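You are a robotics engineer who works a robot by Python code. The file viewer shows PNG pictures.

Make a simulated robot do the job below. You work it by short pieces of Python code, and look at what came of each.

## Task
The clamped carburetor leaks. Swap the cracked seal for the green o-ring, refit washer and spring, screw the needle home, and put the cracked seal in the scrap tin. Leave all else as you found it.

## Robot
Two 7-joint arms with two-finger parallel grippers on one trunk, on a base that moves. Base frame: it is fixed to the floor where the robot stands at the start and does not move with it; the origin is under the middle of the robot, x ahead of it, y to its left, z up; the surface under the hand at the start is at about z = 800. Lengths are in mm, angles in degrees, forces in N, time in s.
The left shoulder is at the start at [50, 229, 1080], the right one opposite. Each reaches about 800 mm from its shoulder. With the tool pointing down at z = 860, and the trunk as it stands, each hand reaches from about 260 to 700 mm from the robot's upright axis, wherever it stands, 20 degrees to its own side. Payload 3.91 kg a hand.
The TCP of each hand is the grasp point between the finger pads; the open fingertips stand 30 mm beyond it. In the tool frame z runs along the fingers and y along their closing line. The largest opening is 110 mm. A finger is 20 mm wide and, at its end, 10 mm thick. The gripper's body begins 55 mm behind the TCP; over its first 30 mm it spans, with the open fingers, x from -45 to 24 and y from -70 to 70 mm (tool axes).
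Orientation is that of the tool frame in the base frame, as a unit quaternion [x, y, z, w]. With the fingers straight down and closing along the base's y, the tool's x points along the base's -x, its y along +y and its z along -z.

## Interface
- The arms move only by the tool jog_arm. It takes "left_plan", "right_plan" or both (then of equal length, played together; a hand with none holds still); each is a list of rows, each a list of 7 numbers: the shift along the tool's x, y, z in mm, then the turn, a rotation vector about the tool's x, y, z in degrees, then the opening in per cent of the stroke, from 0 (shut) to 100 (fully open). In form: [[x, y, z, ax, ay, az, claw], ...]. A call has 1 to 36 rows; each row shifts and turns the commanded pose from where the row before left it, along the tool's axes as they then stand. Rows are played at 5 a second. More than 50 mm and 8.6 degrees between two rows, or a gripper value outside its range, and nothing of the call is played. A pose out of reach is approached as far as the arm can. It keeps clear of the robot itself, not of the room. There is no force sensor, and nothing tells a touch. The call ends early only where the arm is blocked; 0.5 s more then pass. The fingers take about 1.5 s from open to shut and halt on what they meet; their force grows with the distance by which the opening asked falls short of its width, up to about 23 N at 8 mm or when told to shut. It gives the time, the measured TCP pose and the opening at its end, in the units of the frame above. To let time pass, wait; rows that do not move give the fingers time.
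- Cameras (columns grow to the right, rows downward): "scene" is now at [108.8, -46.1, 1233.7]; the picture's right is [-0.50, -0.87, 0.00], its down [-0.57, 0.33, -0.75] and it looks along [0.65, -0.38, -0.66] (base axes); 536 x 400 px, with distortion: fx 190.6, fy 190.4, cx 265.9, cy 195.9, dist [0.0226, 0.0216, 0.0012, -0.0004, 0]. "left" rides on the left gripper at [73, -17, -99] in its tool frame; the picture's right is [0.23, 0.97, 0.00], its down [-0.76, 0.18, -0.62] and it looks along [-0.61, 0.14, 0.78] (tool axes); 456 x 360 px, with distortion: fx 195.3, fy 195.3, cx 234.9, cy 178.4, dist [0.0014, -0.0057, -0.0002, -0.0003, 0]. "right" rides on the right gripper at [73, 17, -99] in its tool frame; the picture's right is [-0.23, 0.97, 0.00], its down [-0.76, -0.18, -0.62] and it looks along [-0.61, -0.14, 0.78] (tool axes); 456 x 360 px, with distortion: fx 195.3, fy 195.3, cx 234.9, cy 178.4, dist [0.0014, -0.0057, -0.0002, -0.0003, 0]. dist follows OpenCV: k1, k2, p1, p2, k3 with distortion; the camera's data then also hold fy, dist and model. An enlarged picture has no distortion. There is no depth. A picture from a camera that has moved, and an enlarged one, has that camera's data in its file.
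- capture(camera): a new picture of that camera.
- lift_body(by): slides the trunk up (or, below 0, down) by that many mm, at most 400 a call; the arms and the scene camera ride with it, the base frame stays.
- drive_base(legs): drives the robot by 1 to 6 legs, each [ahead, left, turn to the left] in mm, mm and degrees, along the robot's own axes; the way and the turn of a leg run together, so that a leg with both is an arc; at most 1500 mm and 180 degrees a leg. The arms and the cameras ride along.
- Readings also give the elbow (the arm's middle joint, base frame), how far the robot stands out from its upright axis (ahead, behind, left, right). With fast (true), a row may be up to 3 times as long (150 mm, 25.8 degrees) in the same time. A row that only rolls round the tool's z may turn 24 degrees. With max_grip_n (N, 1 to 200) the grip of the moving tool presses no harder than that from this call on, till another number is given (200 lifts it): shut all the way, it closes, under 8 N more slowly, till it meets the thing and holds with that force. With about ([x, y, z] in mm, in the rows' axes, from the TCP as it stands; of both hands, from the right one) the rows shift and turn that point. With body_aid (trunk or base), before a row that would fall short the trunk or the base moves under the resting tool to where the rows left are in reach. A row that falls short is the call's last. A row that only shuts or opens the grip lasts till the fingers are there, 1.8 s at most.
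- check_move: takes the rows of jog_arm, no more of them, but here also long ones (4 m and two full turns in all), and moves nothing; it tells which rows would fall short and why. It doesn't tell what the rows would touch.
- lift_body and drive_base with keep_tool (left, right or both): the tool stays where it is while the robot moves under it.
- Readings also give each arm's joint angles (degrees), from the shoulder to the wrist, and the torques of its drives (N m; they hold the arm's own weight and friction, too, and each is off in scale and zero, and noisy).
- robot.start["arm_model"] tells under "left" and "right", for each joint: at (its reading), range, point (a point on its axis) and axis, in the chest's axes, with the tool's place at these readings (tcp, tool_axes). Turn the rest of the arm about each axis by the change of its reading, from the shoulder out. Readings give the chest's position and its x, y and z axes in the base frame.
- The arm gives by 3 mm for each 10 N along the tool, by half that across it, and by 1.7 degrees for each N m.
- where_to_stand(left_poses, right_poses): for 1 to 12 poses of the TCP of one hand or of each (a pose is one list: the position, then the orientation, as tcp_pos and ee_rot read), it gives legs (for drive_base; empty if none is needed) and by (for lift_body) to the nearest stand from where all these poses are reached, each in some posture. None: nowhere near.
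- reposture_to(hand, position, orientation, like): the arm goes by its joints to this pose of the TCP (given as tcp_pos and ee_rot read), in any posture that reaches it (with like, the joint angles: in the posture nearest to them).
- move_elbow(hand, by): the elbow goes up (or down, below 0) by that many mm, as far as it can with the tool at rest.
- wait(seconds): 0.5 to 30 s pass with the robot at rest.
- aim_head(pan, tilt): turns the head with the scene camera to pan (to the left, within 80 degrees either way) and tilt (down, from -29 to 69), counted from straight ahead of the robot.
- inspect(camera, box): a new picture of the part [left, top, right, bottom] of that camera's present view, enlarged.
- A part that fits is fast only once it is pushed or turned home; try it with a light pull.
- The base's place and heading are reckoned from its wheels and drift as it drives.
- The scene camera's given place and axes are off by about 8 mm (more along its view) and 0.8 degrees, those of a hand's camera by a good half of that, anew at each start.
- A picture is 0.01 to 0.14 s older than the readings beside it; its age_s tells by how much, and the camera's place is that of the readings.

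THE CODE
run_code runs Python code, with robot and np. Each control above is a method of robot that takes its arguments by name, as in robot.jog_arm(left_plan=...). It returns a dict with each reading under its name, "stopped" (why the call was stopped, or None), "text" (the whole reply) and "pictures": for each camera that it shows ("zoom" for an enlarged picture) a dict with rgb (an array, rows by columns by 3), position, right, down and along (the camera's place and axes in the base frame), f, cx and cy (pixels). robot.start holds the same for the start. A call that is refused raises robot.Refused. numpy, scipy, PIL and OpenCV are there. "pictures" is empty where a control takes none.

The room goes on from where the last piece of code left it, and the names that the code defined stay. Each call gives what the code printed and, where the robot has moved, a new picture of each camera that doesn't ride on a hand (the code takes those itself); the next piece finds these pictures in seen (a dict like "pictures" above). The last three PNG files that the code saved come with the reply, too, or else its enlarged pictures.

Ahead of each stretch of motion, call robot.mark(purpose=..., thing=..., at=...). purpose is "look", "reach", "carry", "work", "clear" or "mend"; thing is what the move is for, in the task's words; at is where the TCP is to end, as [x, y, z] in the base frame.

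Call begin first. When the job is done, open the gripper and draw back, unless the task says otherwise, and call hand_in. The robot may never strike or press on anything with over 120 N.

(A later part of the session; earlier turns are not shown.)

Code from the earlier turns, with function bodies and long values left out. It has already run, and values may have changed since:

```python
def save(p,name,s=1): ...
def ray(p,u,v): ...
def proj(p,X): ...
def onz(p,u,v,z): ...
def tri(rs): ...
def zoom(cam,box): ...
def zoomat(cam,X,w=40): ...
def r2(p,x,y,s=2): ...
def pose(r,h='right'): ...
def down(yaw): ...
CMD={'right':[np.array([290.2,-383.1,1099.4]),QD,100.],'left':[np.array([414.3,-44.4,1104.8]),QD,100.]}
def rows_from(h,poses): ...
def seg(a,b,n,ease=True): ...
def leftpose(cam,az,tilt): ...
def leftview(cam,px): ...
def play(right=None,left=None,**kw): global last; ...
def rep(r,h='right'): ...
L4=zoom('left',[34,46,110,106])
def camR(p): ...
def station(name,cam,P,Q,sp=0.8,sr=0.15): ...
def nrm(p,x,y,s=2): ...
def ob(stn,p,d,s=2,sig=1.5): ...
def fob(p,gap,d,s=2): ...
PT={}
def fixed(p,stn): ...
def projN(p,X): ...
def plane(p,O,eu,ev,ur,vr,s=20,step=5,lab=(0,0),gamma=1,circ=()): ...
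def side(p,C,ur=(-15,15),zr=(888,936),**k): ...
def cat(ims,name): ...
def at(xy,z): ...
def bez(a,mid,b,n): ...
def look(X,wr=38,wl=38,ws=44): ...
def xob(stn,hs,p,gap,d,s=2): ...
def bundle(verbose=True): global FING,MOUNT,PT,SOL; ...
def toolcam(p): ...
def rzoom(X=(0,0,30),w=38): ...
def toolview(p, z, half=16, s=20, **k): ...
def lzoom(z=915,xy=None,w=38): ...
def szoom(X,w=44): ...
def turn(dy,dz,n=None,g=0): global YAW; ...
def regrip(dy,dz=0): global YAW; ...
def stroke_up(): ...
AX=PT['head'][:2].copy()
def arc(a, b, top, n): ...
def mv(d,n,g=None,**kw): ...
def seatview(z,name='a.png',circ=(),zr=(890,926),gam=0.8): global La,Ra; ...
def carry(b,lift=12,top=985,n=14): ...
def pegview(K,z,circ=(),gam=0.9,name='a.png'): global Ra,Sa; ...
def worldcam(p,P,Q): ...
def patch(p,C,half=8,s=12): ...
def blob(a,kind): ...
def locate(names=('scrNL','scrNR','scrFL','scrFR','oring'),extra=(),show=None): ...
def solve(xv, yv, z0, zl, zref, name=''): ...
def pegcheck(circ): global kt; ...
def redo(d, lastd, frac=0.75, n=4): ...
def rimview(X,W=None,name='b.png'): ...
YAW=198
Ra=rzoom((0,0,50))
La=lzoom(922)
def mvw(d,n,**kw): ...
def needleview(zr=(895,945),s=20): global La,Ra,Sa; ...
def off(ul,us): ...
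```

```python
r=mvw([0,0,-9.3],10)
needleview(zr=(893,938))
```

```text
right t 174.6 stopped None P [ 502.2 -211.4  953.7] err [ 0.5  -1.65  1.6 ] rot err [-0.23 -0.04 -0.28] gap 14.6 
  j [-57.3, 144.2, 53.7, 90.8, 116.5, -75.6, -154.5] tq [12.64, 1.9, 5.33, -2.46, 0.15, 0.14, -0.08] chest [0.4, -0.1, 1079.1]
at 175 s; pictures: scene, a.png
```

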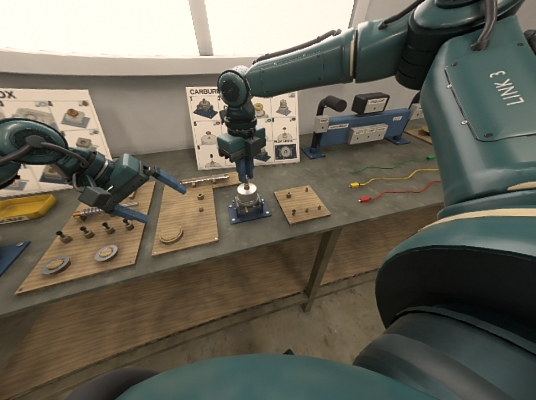

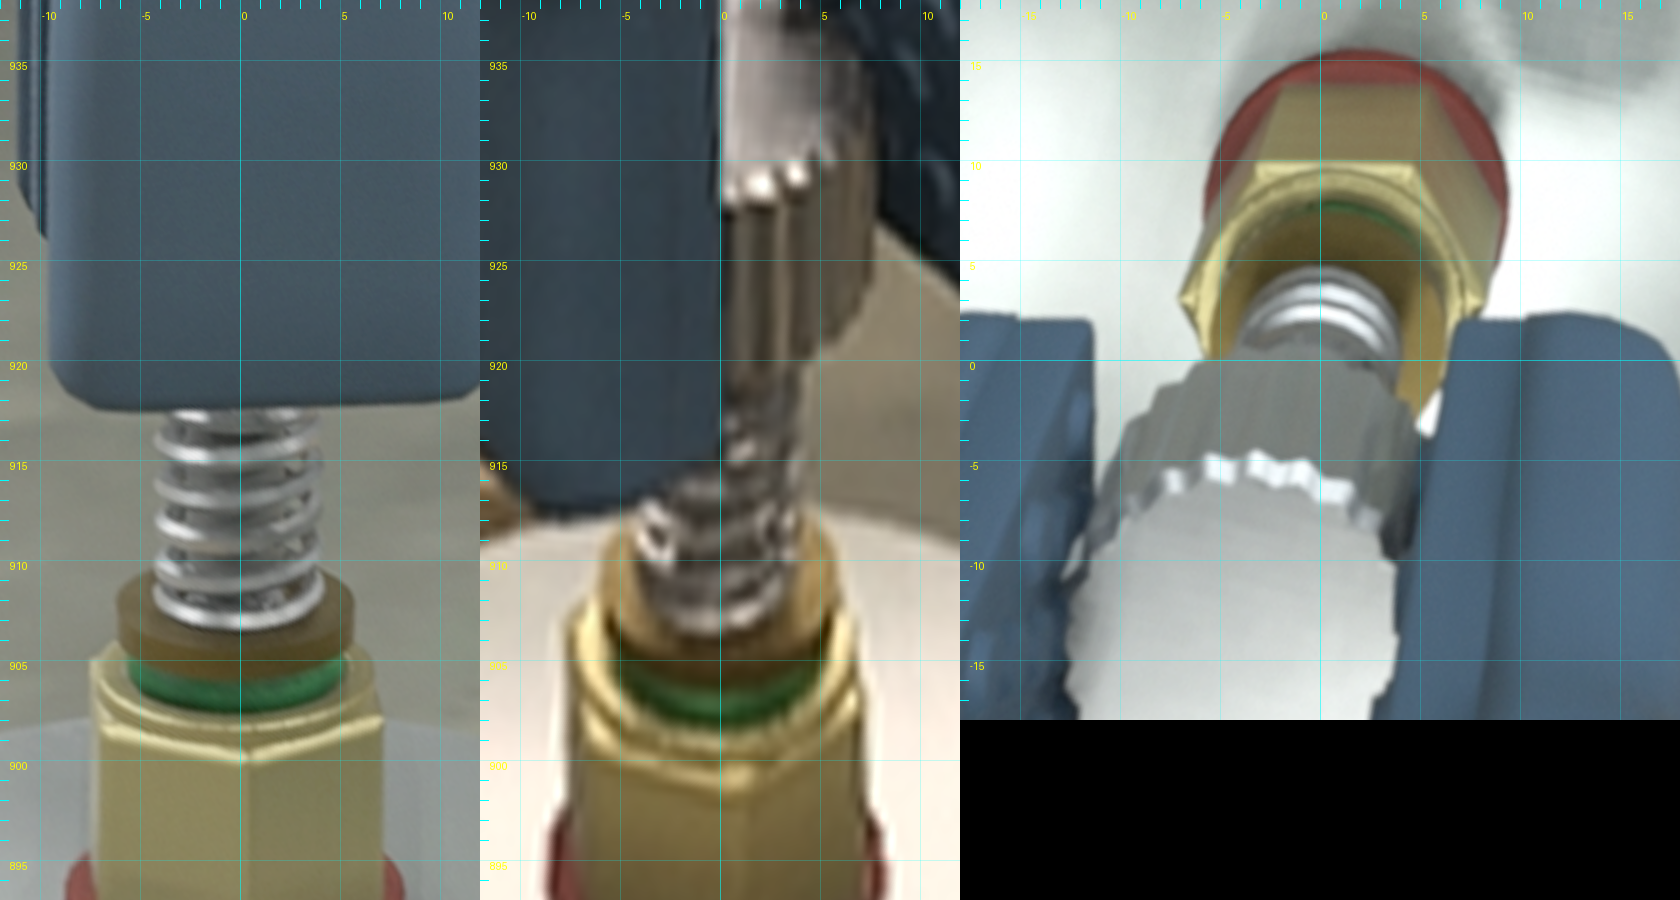

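```python
robot.mark(purpose='work',thing='needle',at=list(at(AX,949.5)))
def turn2(dy,d,n=None,g=0):
    global YAW
    c=CMD['right']; n=n or int(np.ceil(abs(dy)/18))
    w=np.ones(n); w[0]=w[-1]=0.5; t=np.cumsum(w)/w.sum()
    ps=[[c[0]+np.array(d,float)*k,down(YAW+dy*k),g] for k in t]
    YAW+=dy; return ps
def headview(name='a.png'):
    global Ra,La
    Ra=rzoom((0,0,28)); La=lzoom(915)
    cat([toolview(Ra,21,circ=[((0,0,21),8)],s=22,half=14),side(La,AX,ur=(-13,13),zr=(896,938),s=22,gamma=0.8)],name)
r=play(right=turn2(-318,[0.25,-0.35,-1.4]))
headview()
```

```text
right t 178.6 stopped None P [ 502.4 -211.4  953.7] err [ 0.45 -1.3   3.  ] rot err [-0.04 -0.16 -0.67] gap 14.6 
  j [-53.3, 147.1, 46.7, 90.8, 121.6, -71.3, 161.4] tq [11.99, 2.2, 4.81, -2.13, 0.5, 0.69, -0.04] chest [0.0, -0.1, 1079.6]
at 179 s; pictures: scene, a.png
```

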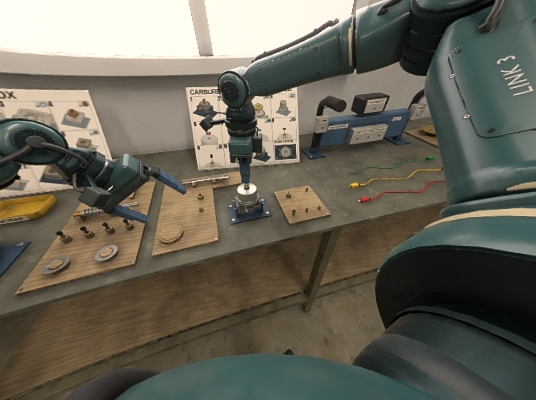

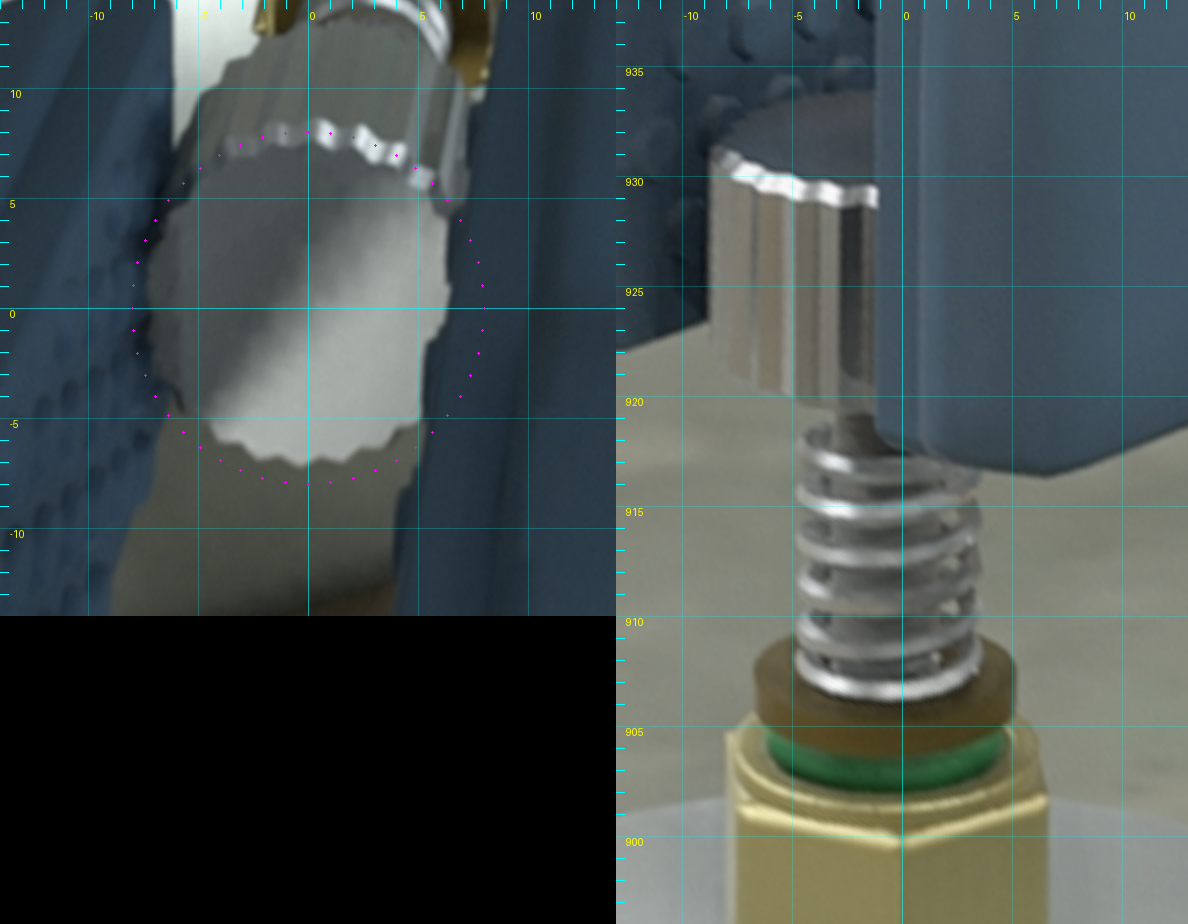

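```python
def stroke_down(unload,dz,dy=-318):
    c=CMD['right']; p0=[c[0]+[0,0,unload],c[1],0]
    sv=CMD['right']; CMD['right']=p0; ps=([p0] if unload else [])+regrip(198-YAW,0); CMD['right']=sv
    r=play(right=ps)
    Ra=rzoom((0,0,28)); A=toolview(Ra,21,circ=[((0,0,21),8)],s=18,half=14)
    r=play(right=turn2(dy,[0,0,dz]))
    Ra=rzoom((0,0,28)); La=lzoom(915)
    cat([A,toolview(Ra,21,circ=[((0,0,21),8)],s=18,half=14),side(La,AX,ur=(-13,13),zr=(896,938),s=22,gamma=0.8)],'a.png')
stroke_down(1.0,-1.0)
```

```text
right t 182.8 stopped None P [ 503.2 -210.6  952.3] err [ 1.25 -0.5   0.6 ] rot err [-0.24  0.08 -0.28] gap 14.7 
  j [-63.9, 141.3, 63.2, 90.8, 110.1, -80.7, -152.1] tq [14.36, 1.97, 5.8, -1.38, 0.29, 0.16, 0.0] chest [0.9, -0.2, 1081.4]
right t 186.8 stopped None P [ 502.4 -211.   951.3] err [ 0.45 -0.9   0.6 ] rot err [-0.1  -0.06 -0.77] gap 14.7 
  j [-53.4, 147.1, 46.5, 90.9, 121.5, -71.1, 161.7] tq [13.84, 1.6, 5.79, -1.61, 0.67, 0.02, -0.05] chest [0.6, -0.3, 1079.3]
at 187 s; pictures: scene, a.png
```

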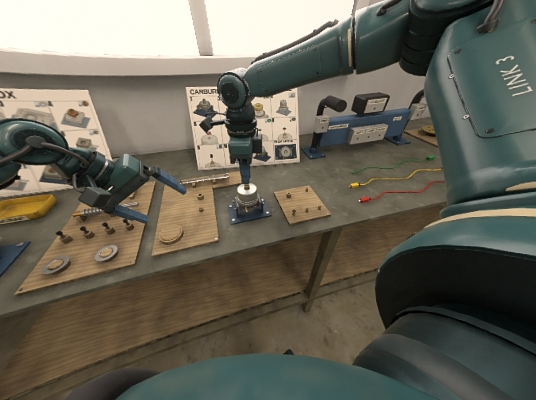

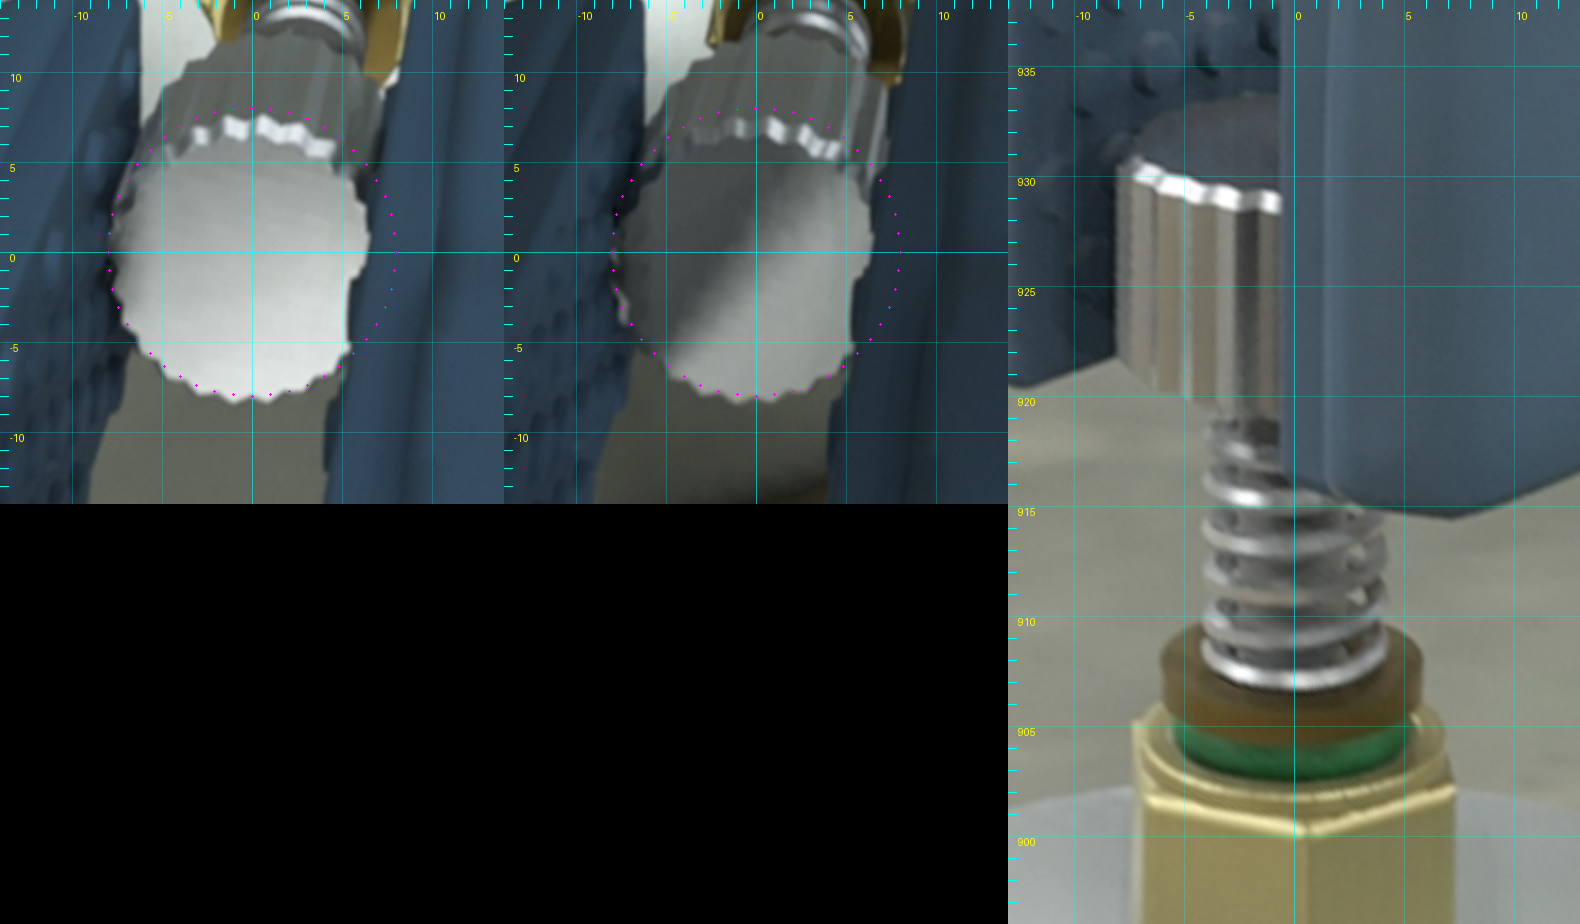

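```python
stroke_down(0.5,-0.8)
```

```text
right t 191.1 stopped None P [ 502.3 -210.9  951.7] err [ 0.35 -0.8   0.5 ] rot err [-0.24  0.08 -0.51] gap 14.7 
  j [-63.6, 141.3, 62.8, 90.8, 110.4, -80.5, -152.0] tq [14.6, 1.31, 6.09, -1.76, 0.21, 0.17, -0.01] chest [0.3, -0.2, 1079.7]
right t 195.1 stopped None P [ 502.5 -211.   951. ] err [ 0.55 -0.9   0.6 ] rot err [-0.27  0.24 -0.82] gap 14.7 
  j [-54.1, 146.9, 47.4, 90.8, 120.8, -71.7, 162.1] tq [15.12, 2.42, 6.46, -2.69, 0.67, 0.23, -0.05] chest [0.7, 1.2, 1080.1]
at 195 s; pictures: scene, a.png
```

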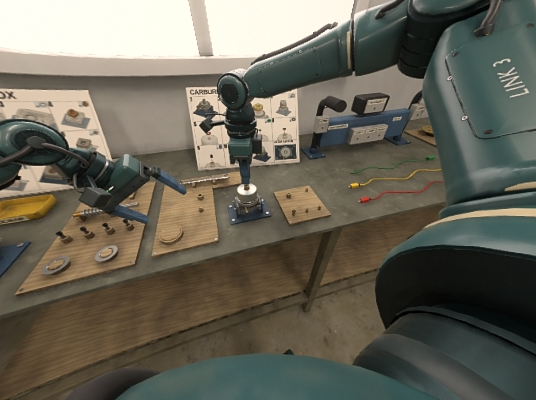

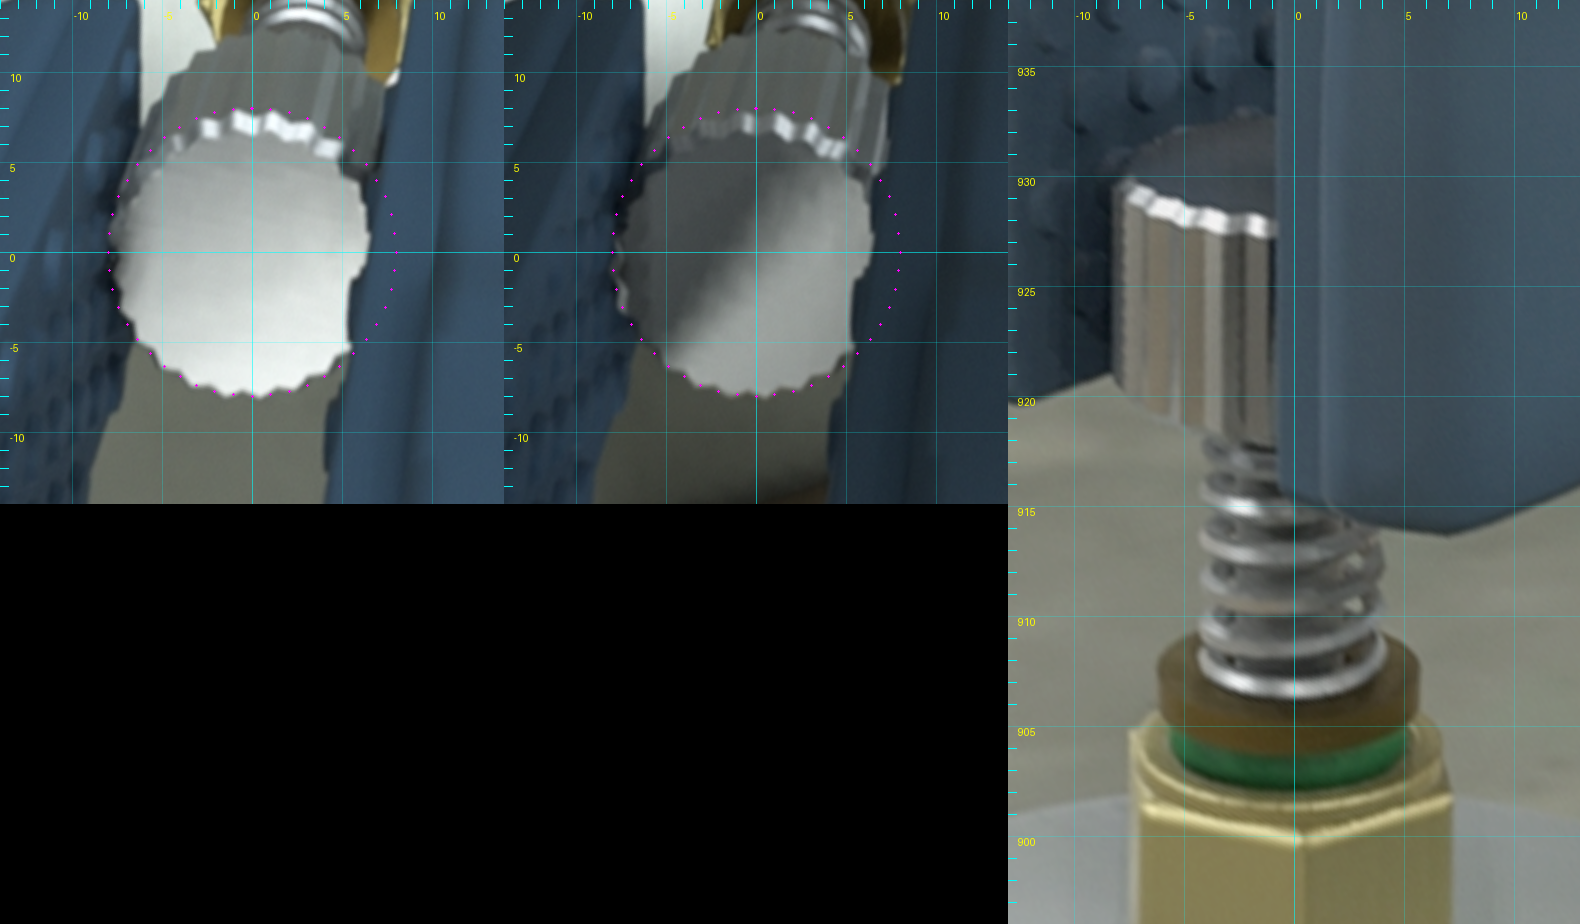

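```python
stroke_down(0,-0.8)
```

```text
right t 199.2 stopped None P [ 501.9 -211.1  951.4] err [-0.05 -1.    1.  ] rot err [-0.13  0.1  -0.75] gap 14.6 
  j [-64.0, 141.1, 63.3, 91.0, 110.0, -80.7, -151.6] tq [14.51, 1.98, 6.37, -1.24, 0.44, 0.3, -0.07] chest [0.6, 1.4, 1080.4]
right t 203.2 stopped None P [ 501.8 -209.3  950.9] err [-0.15  0.8   1.3 ] rot err [-0.17  0.3  -0.67] gap 14.6 
  j [-54.0, 146.8, 47.4, 90.7, 120.9, -71.8, 161.8] tq [16.79, 1.66, 6.92, -3.51, 0.06, 0.57, -0.04] chest [0.6, -0.2, 1079.1]
at 203 s; pictures: scene, a.png
```

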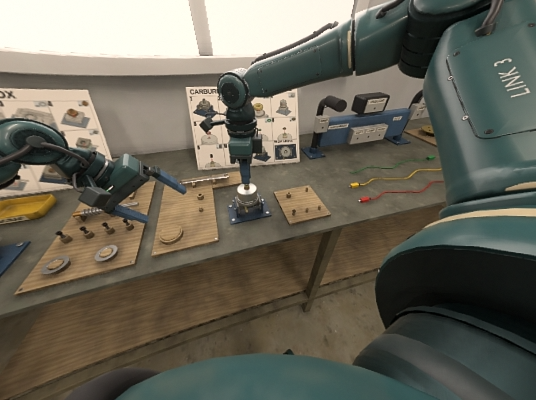

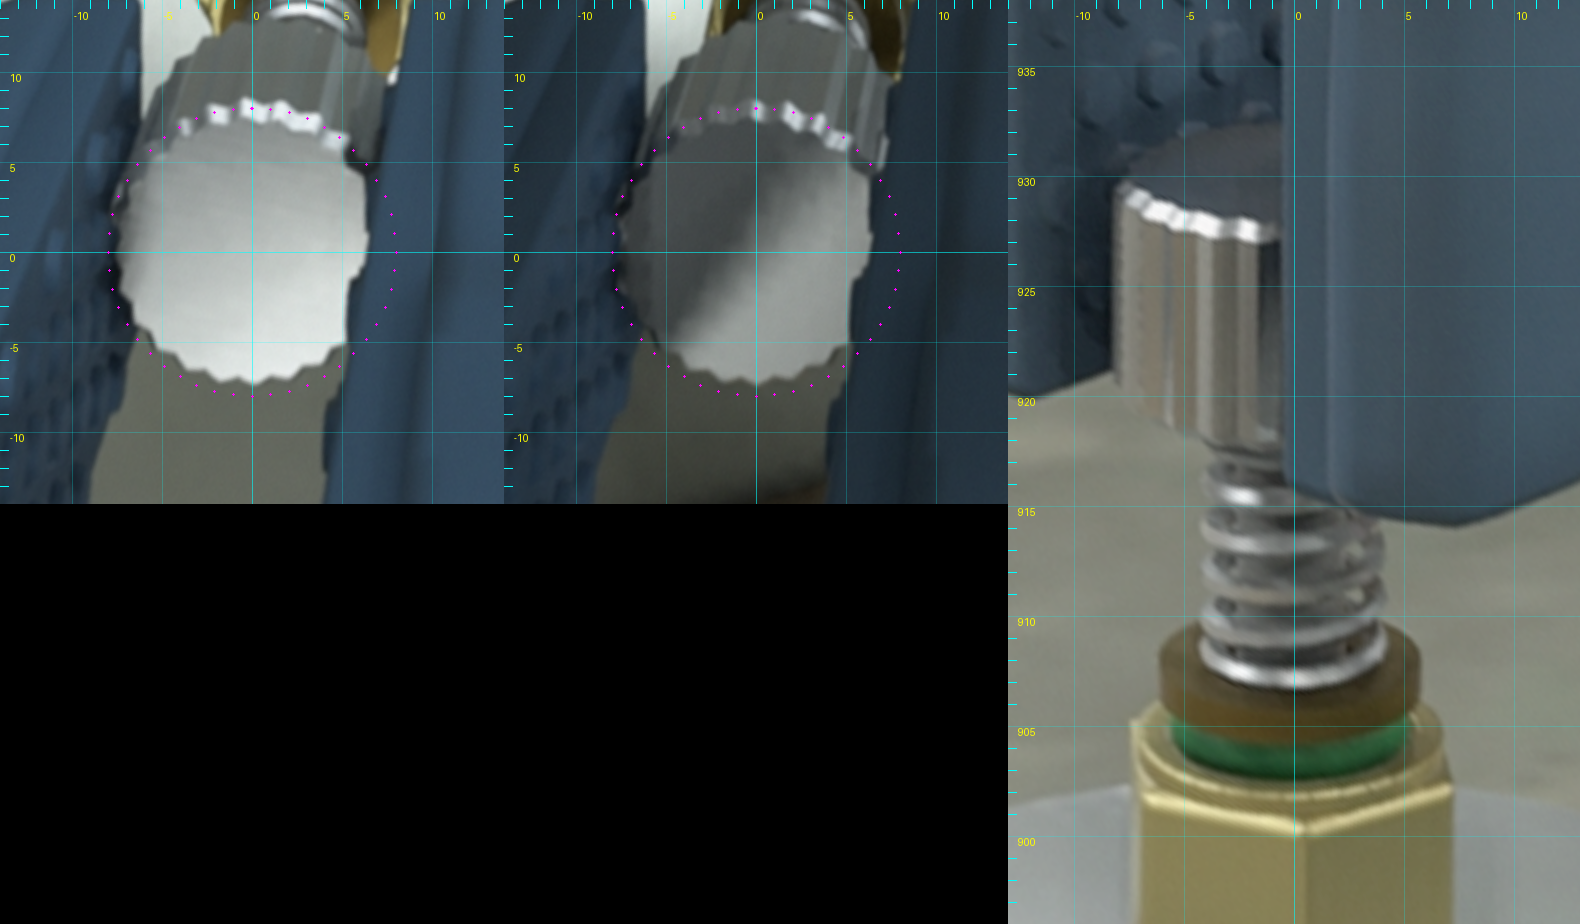

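```python
c=CMD['right']
r=play(right=regrip(198-YAW,-0.5))
Ra=rzoom((0,0,28)); A0=toolview(Ra,21,circ=[((0,0,21),8)],s=20,half=14)
r=play(right=turn2(-165,[0,0,-0.8]))
Ra=rzoom((0,0,28)); A1=toolview(Ra,21,circ=[((0,0,21),8)],s=20,half=14)
cat([A0,A1],'a.png')
```

```text
right t 207.6 stopped None P [ 501.8 -211.1  951.1] err [-0.15 -1.    2.  ] rot err [-0.13  0.1  -0.98] gap 14.8 
  j [-63.3, 141.4, 62.6, 90.8, 110.7, -80.6, -151.6] tq [14.57, 1.79, 6.01, -2.09, 0.11, 0.14, -0.03] chest [0.4, 0.0, 1078.6]
right t 210.1 stopped None P [ 502.7 -209.5  950.2] err [0.75 0.6  1.9 ] rot err [ 0.17 -0.19 -0.73] gap 14.8 
  j [-54.1, 146.6, 47.7, 90.8, 120.7, -71.6, 8.9] tq [12.91, 1.77, 4.13, -2.51, 0.13, 0.15, 0.01] chest [0.3, 0.2, 1079.5]
at 210 s; pictures: scene, a.png
```

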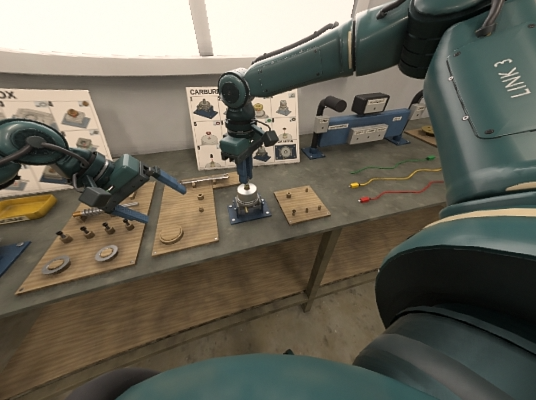

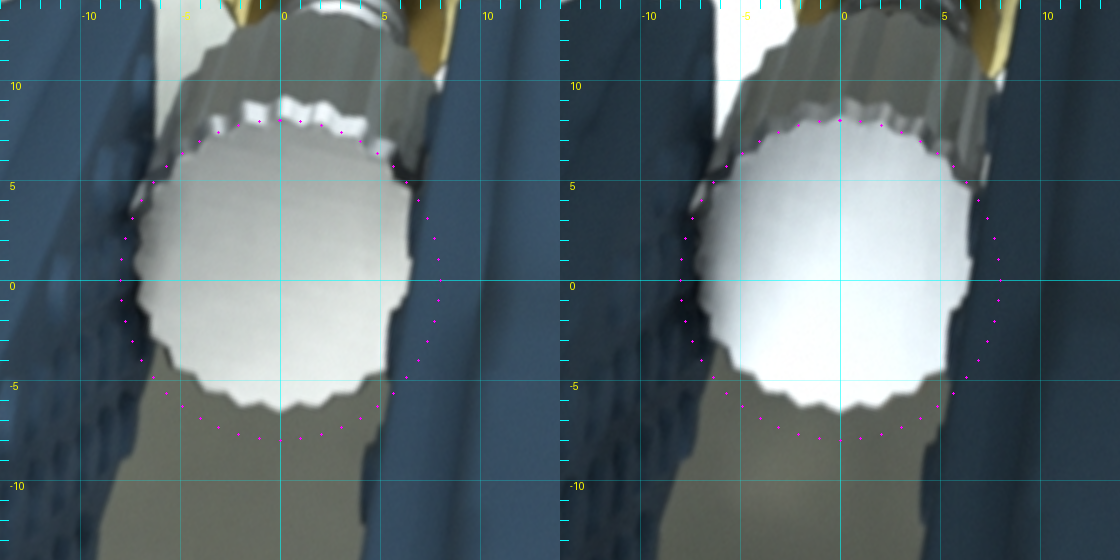

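```python
ims=[A1]
for i in range(4):
    r=play(right=turn2(-22,[0,0,-0.03],n=3))
    Ra=rzoom((0,0,28)); ims.append(toolview(Ra,21,circ=[((0,0,21),8)],s=20,half=14).crop((100,0,460,560)))
    if abs(r['right_joint torques'][6]+0.05)>0.17: break
cat(ims,'a.png')
```

```text
right t 211.1 stopped None P [ 502.5 -209.8  949.9] err [0.55 0.3  1.63] rot err [-0.11 -0.01 -0.56] gap 14.6 
  j [-53.8, 146.7, 47.4, 90.8, 120.9, -71.6, 30.7] tq [12.32, 1.7, 4.58, -2.92, 0.19, -0.06, 0.12] chest [-0.6, -0.5, 1079.4]
right t 212.1 stopped None P [ 502.2 -209.9  949.8] err [0.25 0.2  1.56] rot err [ 0.11 -0.01 -0.71] gap 14.7 
  j [-53.8, 146.7, 47.2, 90.9, 121.1, -71.3, 52.6] tq [13.15, 0.91, 4.31, -2.66, 0.11, 0.07, 0.1] chest [-0.6, 0.4, 1078.3]
right t 213.0 stopped None P [ 501.9 -210.6  949.5] err [-0.05 -0.5   1.29] rot err [-0.17 -0.19 -0.72] gap 14.6 
  j [-53.8, 146.9, 46.9, 91.1, 121.0, -71.0, 74.8] tq [13.43, 1.64, 4.33, -2.22, 0.16, 0.12, 0.11] chest [-0.2, -0.1, 1080.4]
right t 213.9 stopped None P [ 502.2 -209.9  949.6] err [0.25 0.2  1.42] rot err [ 0.1  -0.31 -0.54] gap 14.8 
  j [-53.2, 147.2, 46.2, 91.4, 121.6, -70.4, 96.8] tq [12.74, 0.26, 3.66, -2.19, 0.0, -0.38, 0.02] chest [-0.4, 0.1, 1079.3]
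at 214 s; pictures: scene, a.png
```

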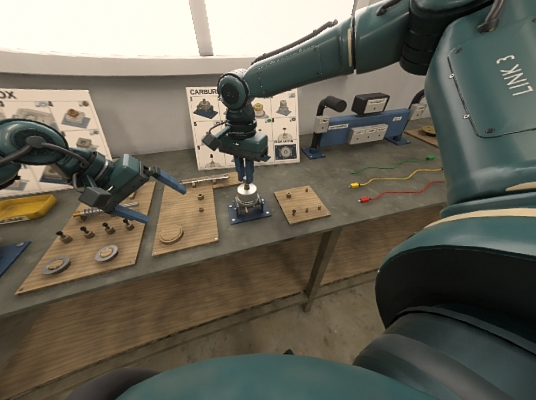

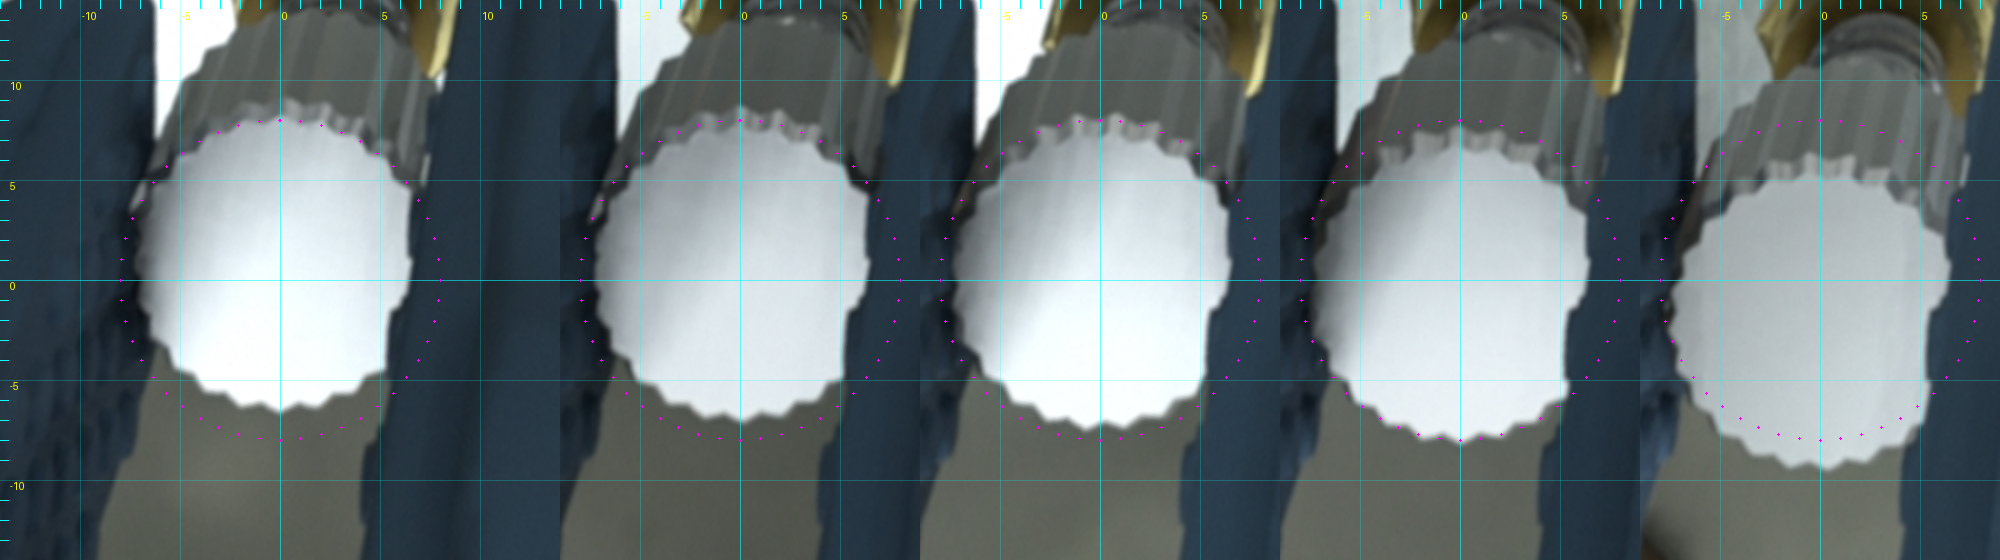

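```python
La=lzoom(915)
cat([side(fixed(L4,'l1'),AX,ur=(-12,12),zr=(896,936),s=24,gamma=0.8,step=1),side(La,AX,ur=(-12,12),zr=(896,936),s=24,gamma=0.8,step=1)],'a.png')
```

```text
at 214 s; pictures: a.png
```

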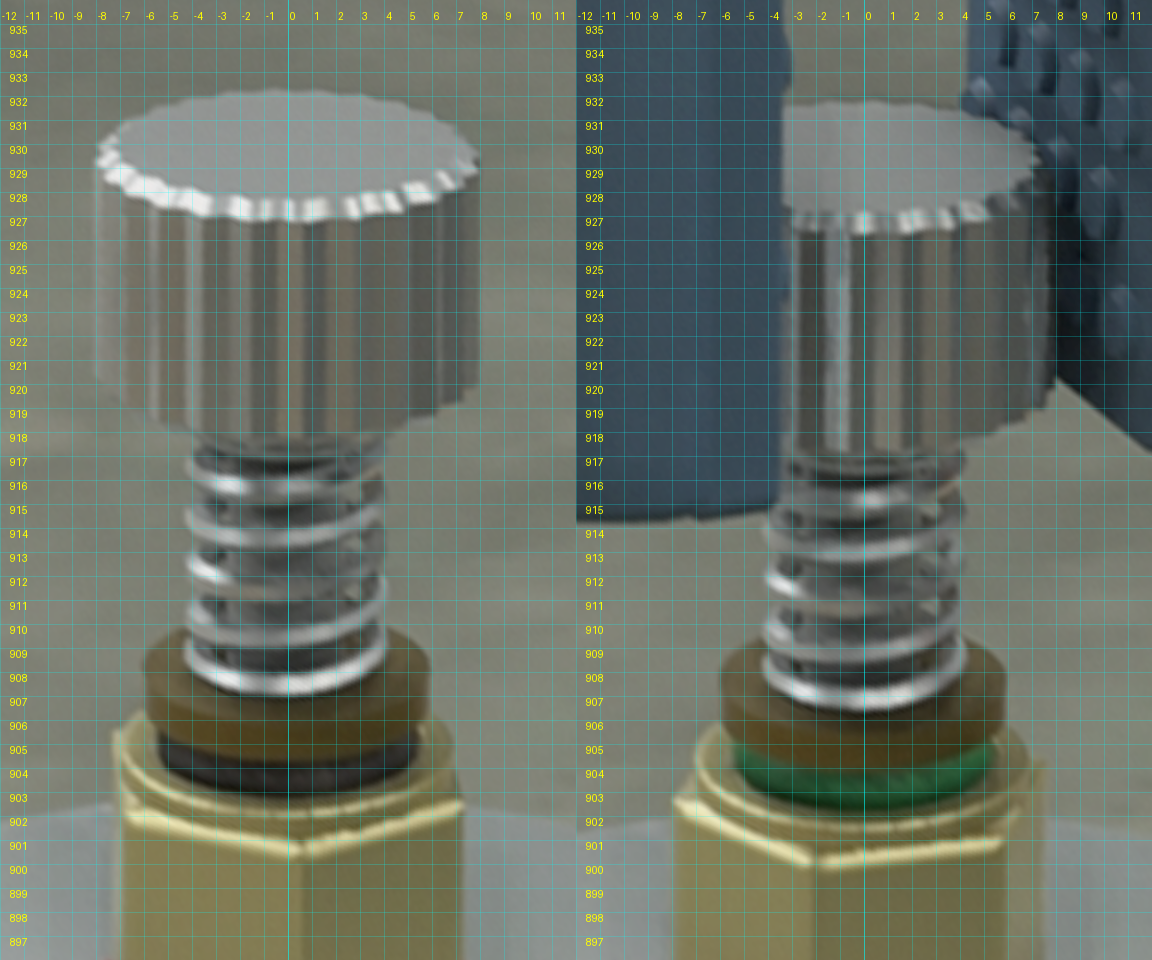

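```python
c=CMD['right']
robot.mark(purpose='clear',thing='needle',at=list(c[0]+[0,0,25]))
p1=[c[0]+[0,0,0.8],c[1],0]; p2=[p1[0],c[1],23]; p3=[c[0]+[0,0,25],c[1],23]
r=play(right=[p1,p2]+seg(p2,p3,4))
La=lzoom(912); Sa=szoom(at(AX,905)); Ra=rzoom((0,0,55),w=50)
cat([side(fixed(L4,'l1'),AX,ur=(-12,12),zr=(886,936),s=20,gamma=0.8),side(La,AX,ur=(-12,12),zr=(886,936),s=20,gamma=0.8),side(Sa,AX,ur=(-12,12),zr=(886,936),s=20)],'a.png')
save(Sa,'b.png',2)
```

```text
right t 215.7 stopped None P [ 501.4 -210.1  975.3] err [-0.55  0.    2.12] rot err [-0.   -0.26 -0.69] gap 25.6 
  j [-51.7, 146.6, 48.3, 90.2, 122.2, -74.1, 96.3] tq [14.18, 1.73, 5.26, -3.22, 0.08, 0.0, -0.13] chest [-0.9, -0.4, 1080.4]
at 216 s; pictures: scene, a.png, b.png
```

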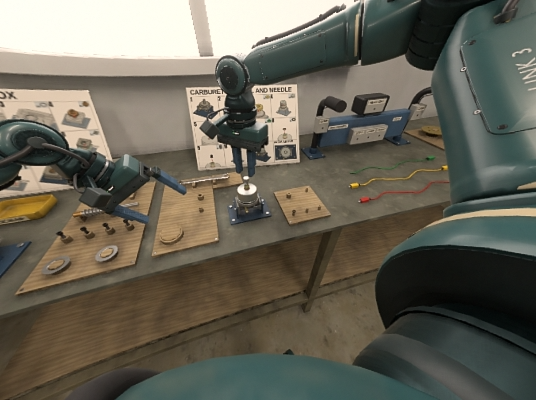

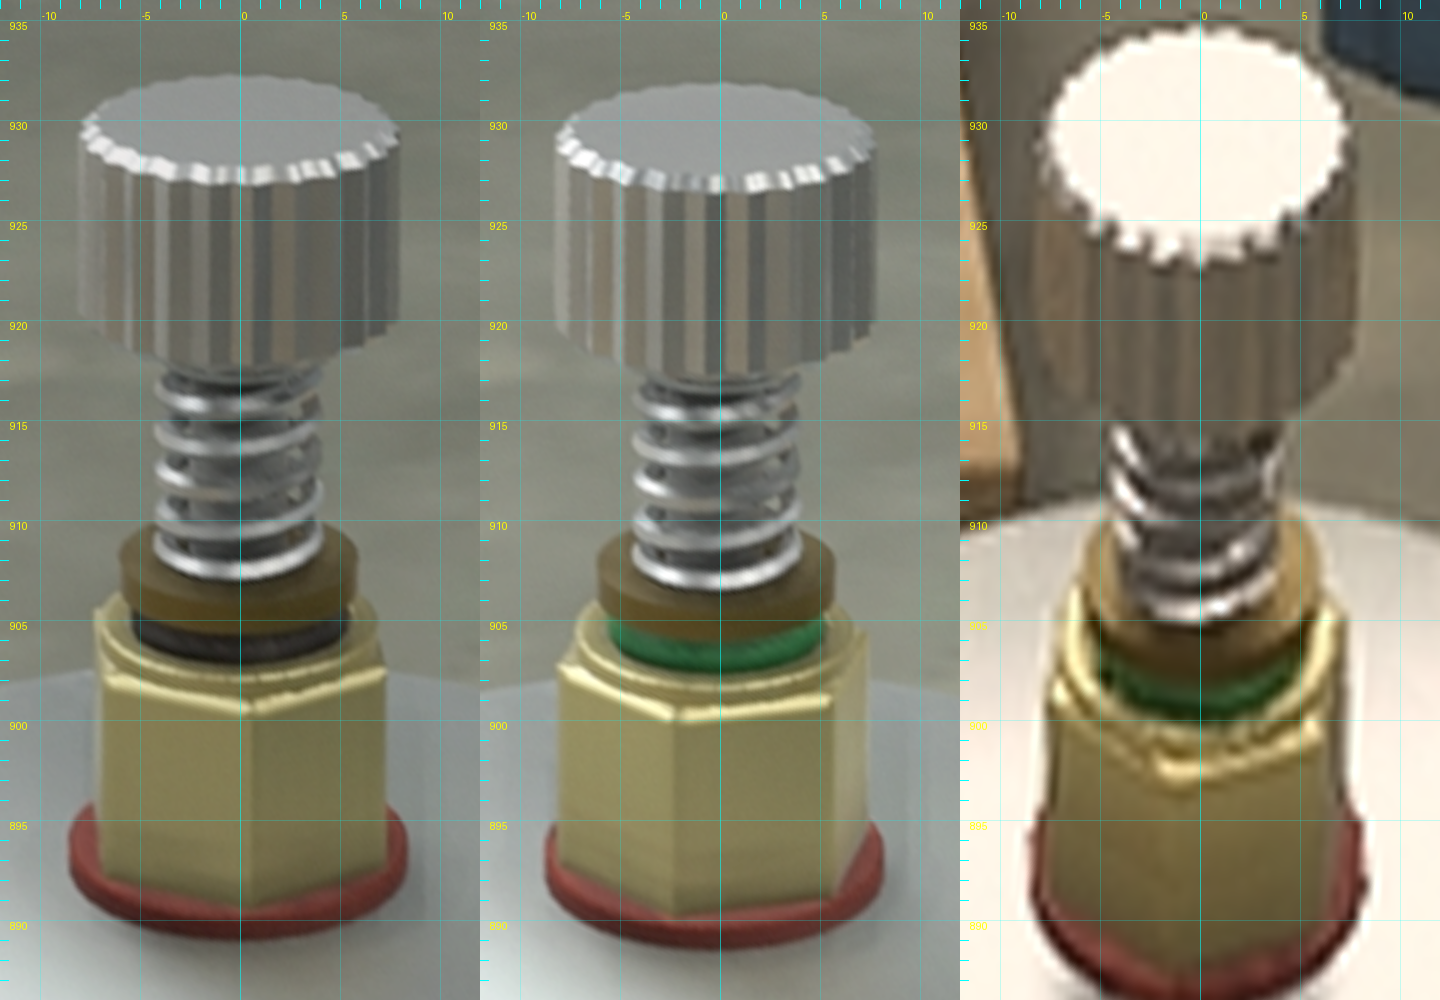

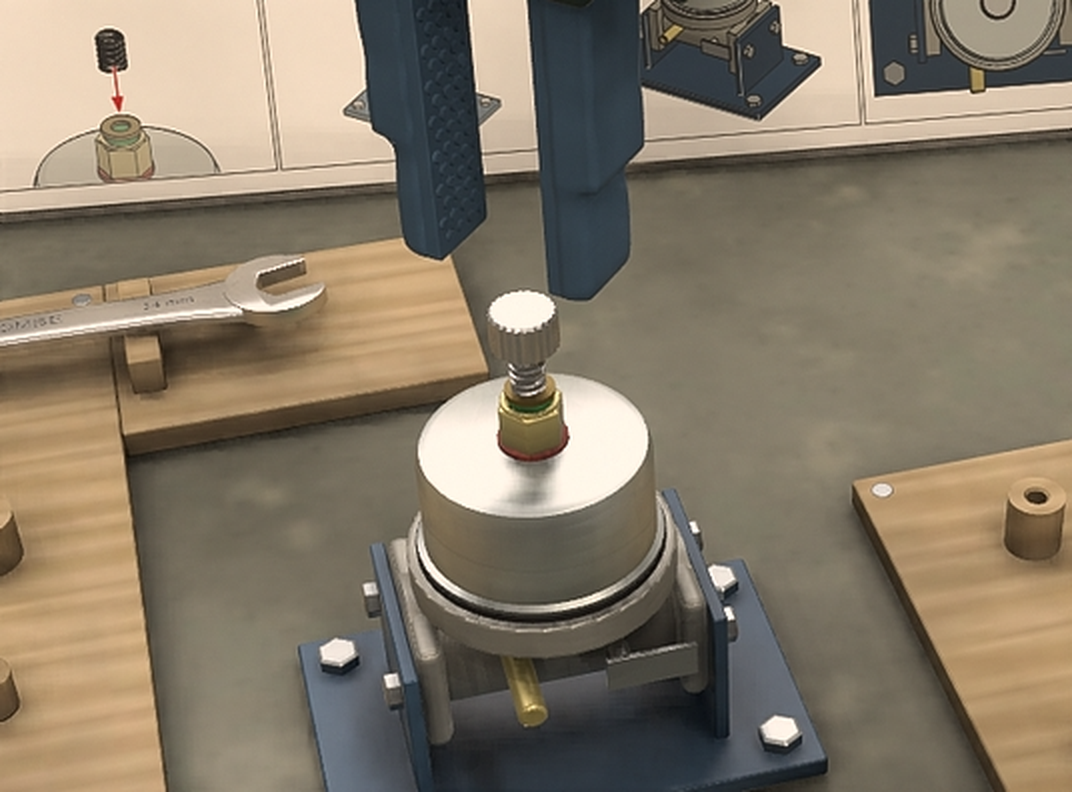

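```python
import inspect as _i
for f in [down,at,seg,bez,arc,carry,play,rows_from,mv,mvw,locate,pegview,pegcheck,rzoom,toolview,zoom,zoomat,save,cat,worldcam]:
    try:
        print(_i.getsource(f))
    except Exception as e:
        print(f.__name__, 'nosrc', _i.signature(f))
print(CMD)
print(PT)
p=robot.capture(camera='scene')['pictures']['scene']
save(p,'scene_now',2)
p=robot.capture(camera='right')['pictures']['right']
save(p,'right_now',2)
```

```text
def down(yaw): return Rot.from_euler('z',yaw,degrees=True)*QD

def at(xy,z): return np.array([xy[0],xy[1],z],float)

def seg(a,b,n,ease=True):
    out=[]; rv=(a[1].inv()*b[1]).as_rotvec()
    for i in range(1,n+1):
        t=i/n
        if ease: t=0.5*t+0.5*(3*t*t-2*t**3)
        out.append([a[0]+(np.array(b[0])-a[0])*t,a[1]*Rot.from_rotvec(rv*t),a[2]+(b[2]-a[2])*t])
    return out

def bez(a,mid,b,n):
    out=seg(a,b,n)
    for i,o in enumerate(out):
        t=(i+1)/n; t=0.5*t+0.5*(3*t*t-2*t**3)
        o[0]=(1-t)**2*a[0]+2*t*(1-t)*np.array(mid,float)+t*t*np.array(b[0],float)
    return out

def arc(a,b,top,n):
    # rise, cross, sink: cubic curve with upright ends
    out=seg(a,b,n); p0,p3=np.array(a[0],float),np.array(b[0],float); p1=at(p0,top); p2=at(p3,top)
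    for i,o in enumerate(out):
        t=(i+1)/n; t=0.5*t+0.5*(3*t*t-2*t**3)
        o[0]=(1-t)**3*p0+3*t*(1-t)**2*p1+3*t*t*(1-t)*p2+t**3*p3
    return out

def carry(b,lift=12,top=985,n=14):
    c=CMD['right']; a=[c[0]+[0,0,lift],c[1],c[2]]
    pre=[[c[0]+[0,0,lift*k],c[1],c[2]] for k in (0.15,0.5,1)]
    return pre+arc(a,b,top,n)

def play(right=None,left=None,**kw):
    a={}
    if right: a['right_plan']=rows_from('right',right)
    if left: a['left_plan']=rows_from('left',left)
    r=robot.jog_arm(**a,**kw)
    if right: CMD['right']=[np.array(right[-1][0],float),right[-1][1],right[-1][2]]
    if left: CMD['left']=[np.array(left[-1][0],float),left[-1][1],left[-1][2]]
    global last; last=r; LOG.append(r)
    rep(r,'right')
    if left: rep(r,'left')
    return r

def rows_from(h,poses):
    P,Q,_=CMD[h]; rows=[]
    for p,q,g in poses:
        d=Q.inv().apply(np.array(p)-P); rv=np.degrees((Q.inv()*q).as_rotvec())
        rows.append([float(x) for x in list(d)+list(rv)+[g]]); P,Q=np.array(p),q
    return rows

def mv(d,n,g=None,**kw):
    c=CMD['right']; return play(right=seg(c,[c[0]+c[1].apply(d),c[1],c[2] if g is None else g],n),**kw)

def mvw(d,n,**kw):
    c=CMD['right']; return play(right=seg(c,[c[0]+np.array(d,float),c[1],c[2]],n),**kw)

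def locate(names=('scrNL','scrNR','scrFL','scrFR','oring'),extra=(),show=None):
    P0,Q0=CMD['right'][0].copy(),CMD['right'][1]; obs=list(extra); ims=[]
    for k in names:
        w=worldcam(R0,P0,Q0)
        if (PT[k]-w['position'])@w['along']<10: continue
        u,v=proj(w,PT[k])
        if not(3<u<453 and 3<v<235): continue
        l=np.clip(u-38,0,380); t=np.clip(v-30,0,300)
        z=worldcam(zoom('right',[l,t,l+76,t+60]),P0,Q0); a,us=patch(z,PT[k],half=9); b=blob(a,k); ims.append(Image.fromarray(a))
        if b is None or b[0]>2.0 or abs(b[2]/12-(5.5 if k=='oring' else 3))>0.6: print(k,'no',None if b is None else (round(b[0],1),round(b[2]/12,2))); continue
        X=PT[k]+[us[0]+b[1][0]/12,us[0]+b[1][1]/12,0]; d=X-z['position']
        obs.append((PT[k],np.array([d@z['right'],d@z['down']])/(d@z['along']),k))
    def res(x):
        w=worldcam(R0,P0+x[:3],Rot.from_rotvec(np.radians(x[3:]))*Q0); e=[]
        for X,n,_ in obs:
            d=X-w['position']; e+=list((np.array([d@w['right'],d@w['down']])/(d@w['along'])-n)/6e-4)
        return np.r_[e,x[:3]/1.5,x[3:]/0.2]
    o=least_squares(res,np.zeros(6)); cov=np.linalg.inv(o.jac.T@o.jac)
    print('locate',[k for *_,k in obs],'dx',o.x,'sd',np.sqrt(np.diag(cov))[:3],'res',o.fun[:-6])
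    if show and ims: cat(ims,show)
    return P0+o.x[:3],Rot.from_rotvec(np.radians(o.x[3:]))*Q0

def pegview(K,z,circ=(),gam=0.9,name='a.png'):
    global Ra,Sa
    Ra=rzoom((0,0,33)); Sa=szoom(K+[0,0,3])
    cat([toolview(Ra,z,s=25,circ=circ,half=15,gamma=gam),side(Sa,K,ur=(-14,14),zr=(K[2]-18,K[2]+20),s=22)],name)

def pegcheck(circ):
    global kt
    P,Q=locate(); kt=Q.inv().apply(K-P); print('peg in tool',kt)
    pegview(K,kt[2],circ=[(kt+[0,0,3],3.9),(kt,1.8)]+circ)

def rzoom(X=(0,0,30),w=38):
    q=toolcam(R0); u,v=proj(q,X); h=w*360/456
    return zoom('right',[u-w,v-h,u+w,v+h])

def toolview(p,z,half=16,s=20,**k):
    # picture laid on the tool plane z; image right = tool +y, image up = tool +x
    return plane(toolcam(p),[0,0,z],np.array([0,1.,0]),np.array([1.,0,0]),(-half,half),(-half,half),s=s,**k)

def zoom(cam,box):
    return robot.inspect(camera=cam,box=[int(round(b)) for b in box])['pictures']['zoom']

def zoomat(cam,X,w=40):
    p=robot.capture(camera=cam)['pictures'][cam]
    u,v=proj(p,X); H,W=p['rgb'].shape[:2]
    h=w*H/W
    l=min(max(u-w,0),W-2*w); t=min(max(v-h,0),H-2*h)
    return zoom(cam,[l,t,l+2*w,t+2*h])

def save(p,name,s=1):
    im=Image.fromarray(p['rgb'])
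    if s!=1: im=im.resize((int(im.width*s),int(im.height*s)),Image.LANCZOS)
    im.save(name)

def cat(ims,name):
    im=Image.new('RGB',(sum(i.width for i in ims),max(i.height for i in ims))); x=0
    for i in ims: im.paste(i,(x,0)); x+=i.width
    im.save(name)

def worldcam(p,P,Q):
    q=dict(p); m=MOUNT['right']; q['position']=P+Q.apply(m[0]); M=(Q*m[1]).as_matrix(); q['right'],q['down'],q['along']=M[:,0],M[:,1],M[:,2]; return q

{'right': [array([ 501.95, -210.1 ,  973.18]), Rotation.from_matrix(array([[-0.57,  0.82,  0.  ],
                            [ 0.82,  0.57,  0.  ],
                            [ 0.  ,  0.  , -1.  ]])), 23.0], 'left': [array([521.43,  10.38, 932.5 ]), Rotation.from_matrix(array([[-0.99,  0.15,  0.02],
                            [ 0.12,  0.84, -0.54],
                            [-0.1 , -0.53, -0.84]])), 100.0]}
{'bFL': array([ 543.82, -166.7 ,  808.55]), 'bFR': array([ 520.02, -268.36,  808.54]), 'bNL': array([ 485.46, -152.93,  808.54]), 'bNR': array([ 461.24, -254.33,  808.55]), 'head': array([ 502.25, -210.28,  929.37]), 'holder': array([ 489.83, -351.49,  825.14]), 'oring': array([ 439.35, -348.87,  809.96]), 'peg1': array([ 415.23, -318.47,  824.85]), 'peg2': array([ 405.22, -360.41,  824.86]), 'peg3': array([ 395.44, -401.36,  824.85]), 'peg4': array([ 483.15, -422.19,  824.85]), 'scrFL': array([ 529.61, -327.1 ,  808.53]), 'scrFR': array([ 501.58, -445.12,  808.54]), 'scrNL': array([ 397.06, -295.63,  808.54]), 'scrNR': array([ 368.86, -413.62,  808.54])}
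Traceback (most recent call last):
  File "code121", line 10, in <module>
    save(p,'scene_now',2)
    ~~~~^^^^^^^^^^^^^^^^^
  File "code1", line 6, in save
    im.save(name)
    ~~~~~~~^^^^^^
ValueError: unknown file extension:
at 216 s; pictures: none, as the robot has not moved
```

```python
p=robot.capture(camera='scene')['pictures']['scene']
save(p,'scene_now.png',2)
p=robot.capture(camera='right')['pictures']['right']
save(p,'right_now.png',2)
z=zoomat('scene',PT['peg1'],w=25); save(z,'z.png',1)
print(z['rgb'].shape)
```

```text
(396, 536, 3)
at 216 s; pictures: scene_now.png, right_now.png, z.png
```

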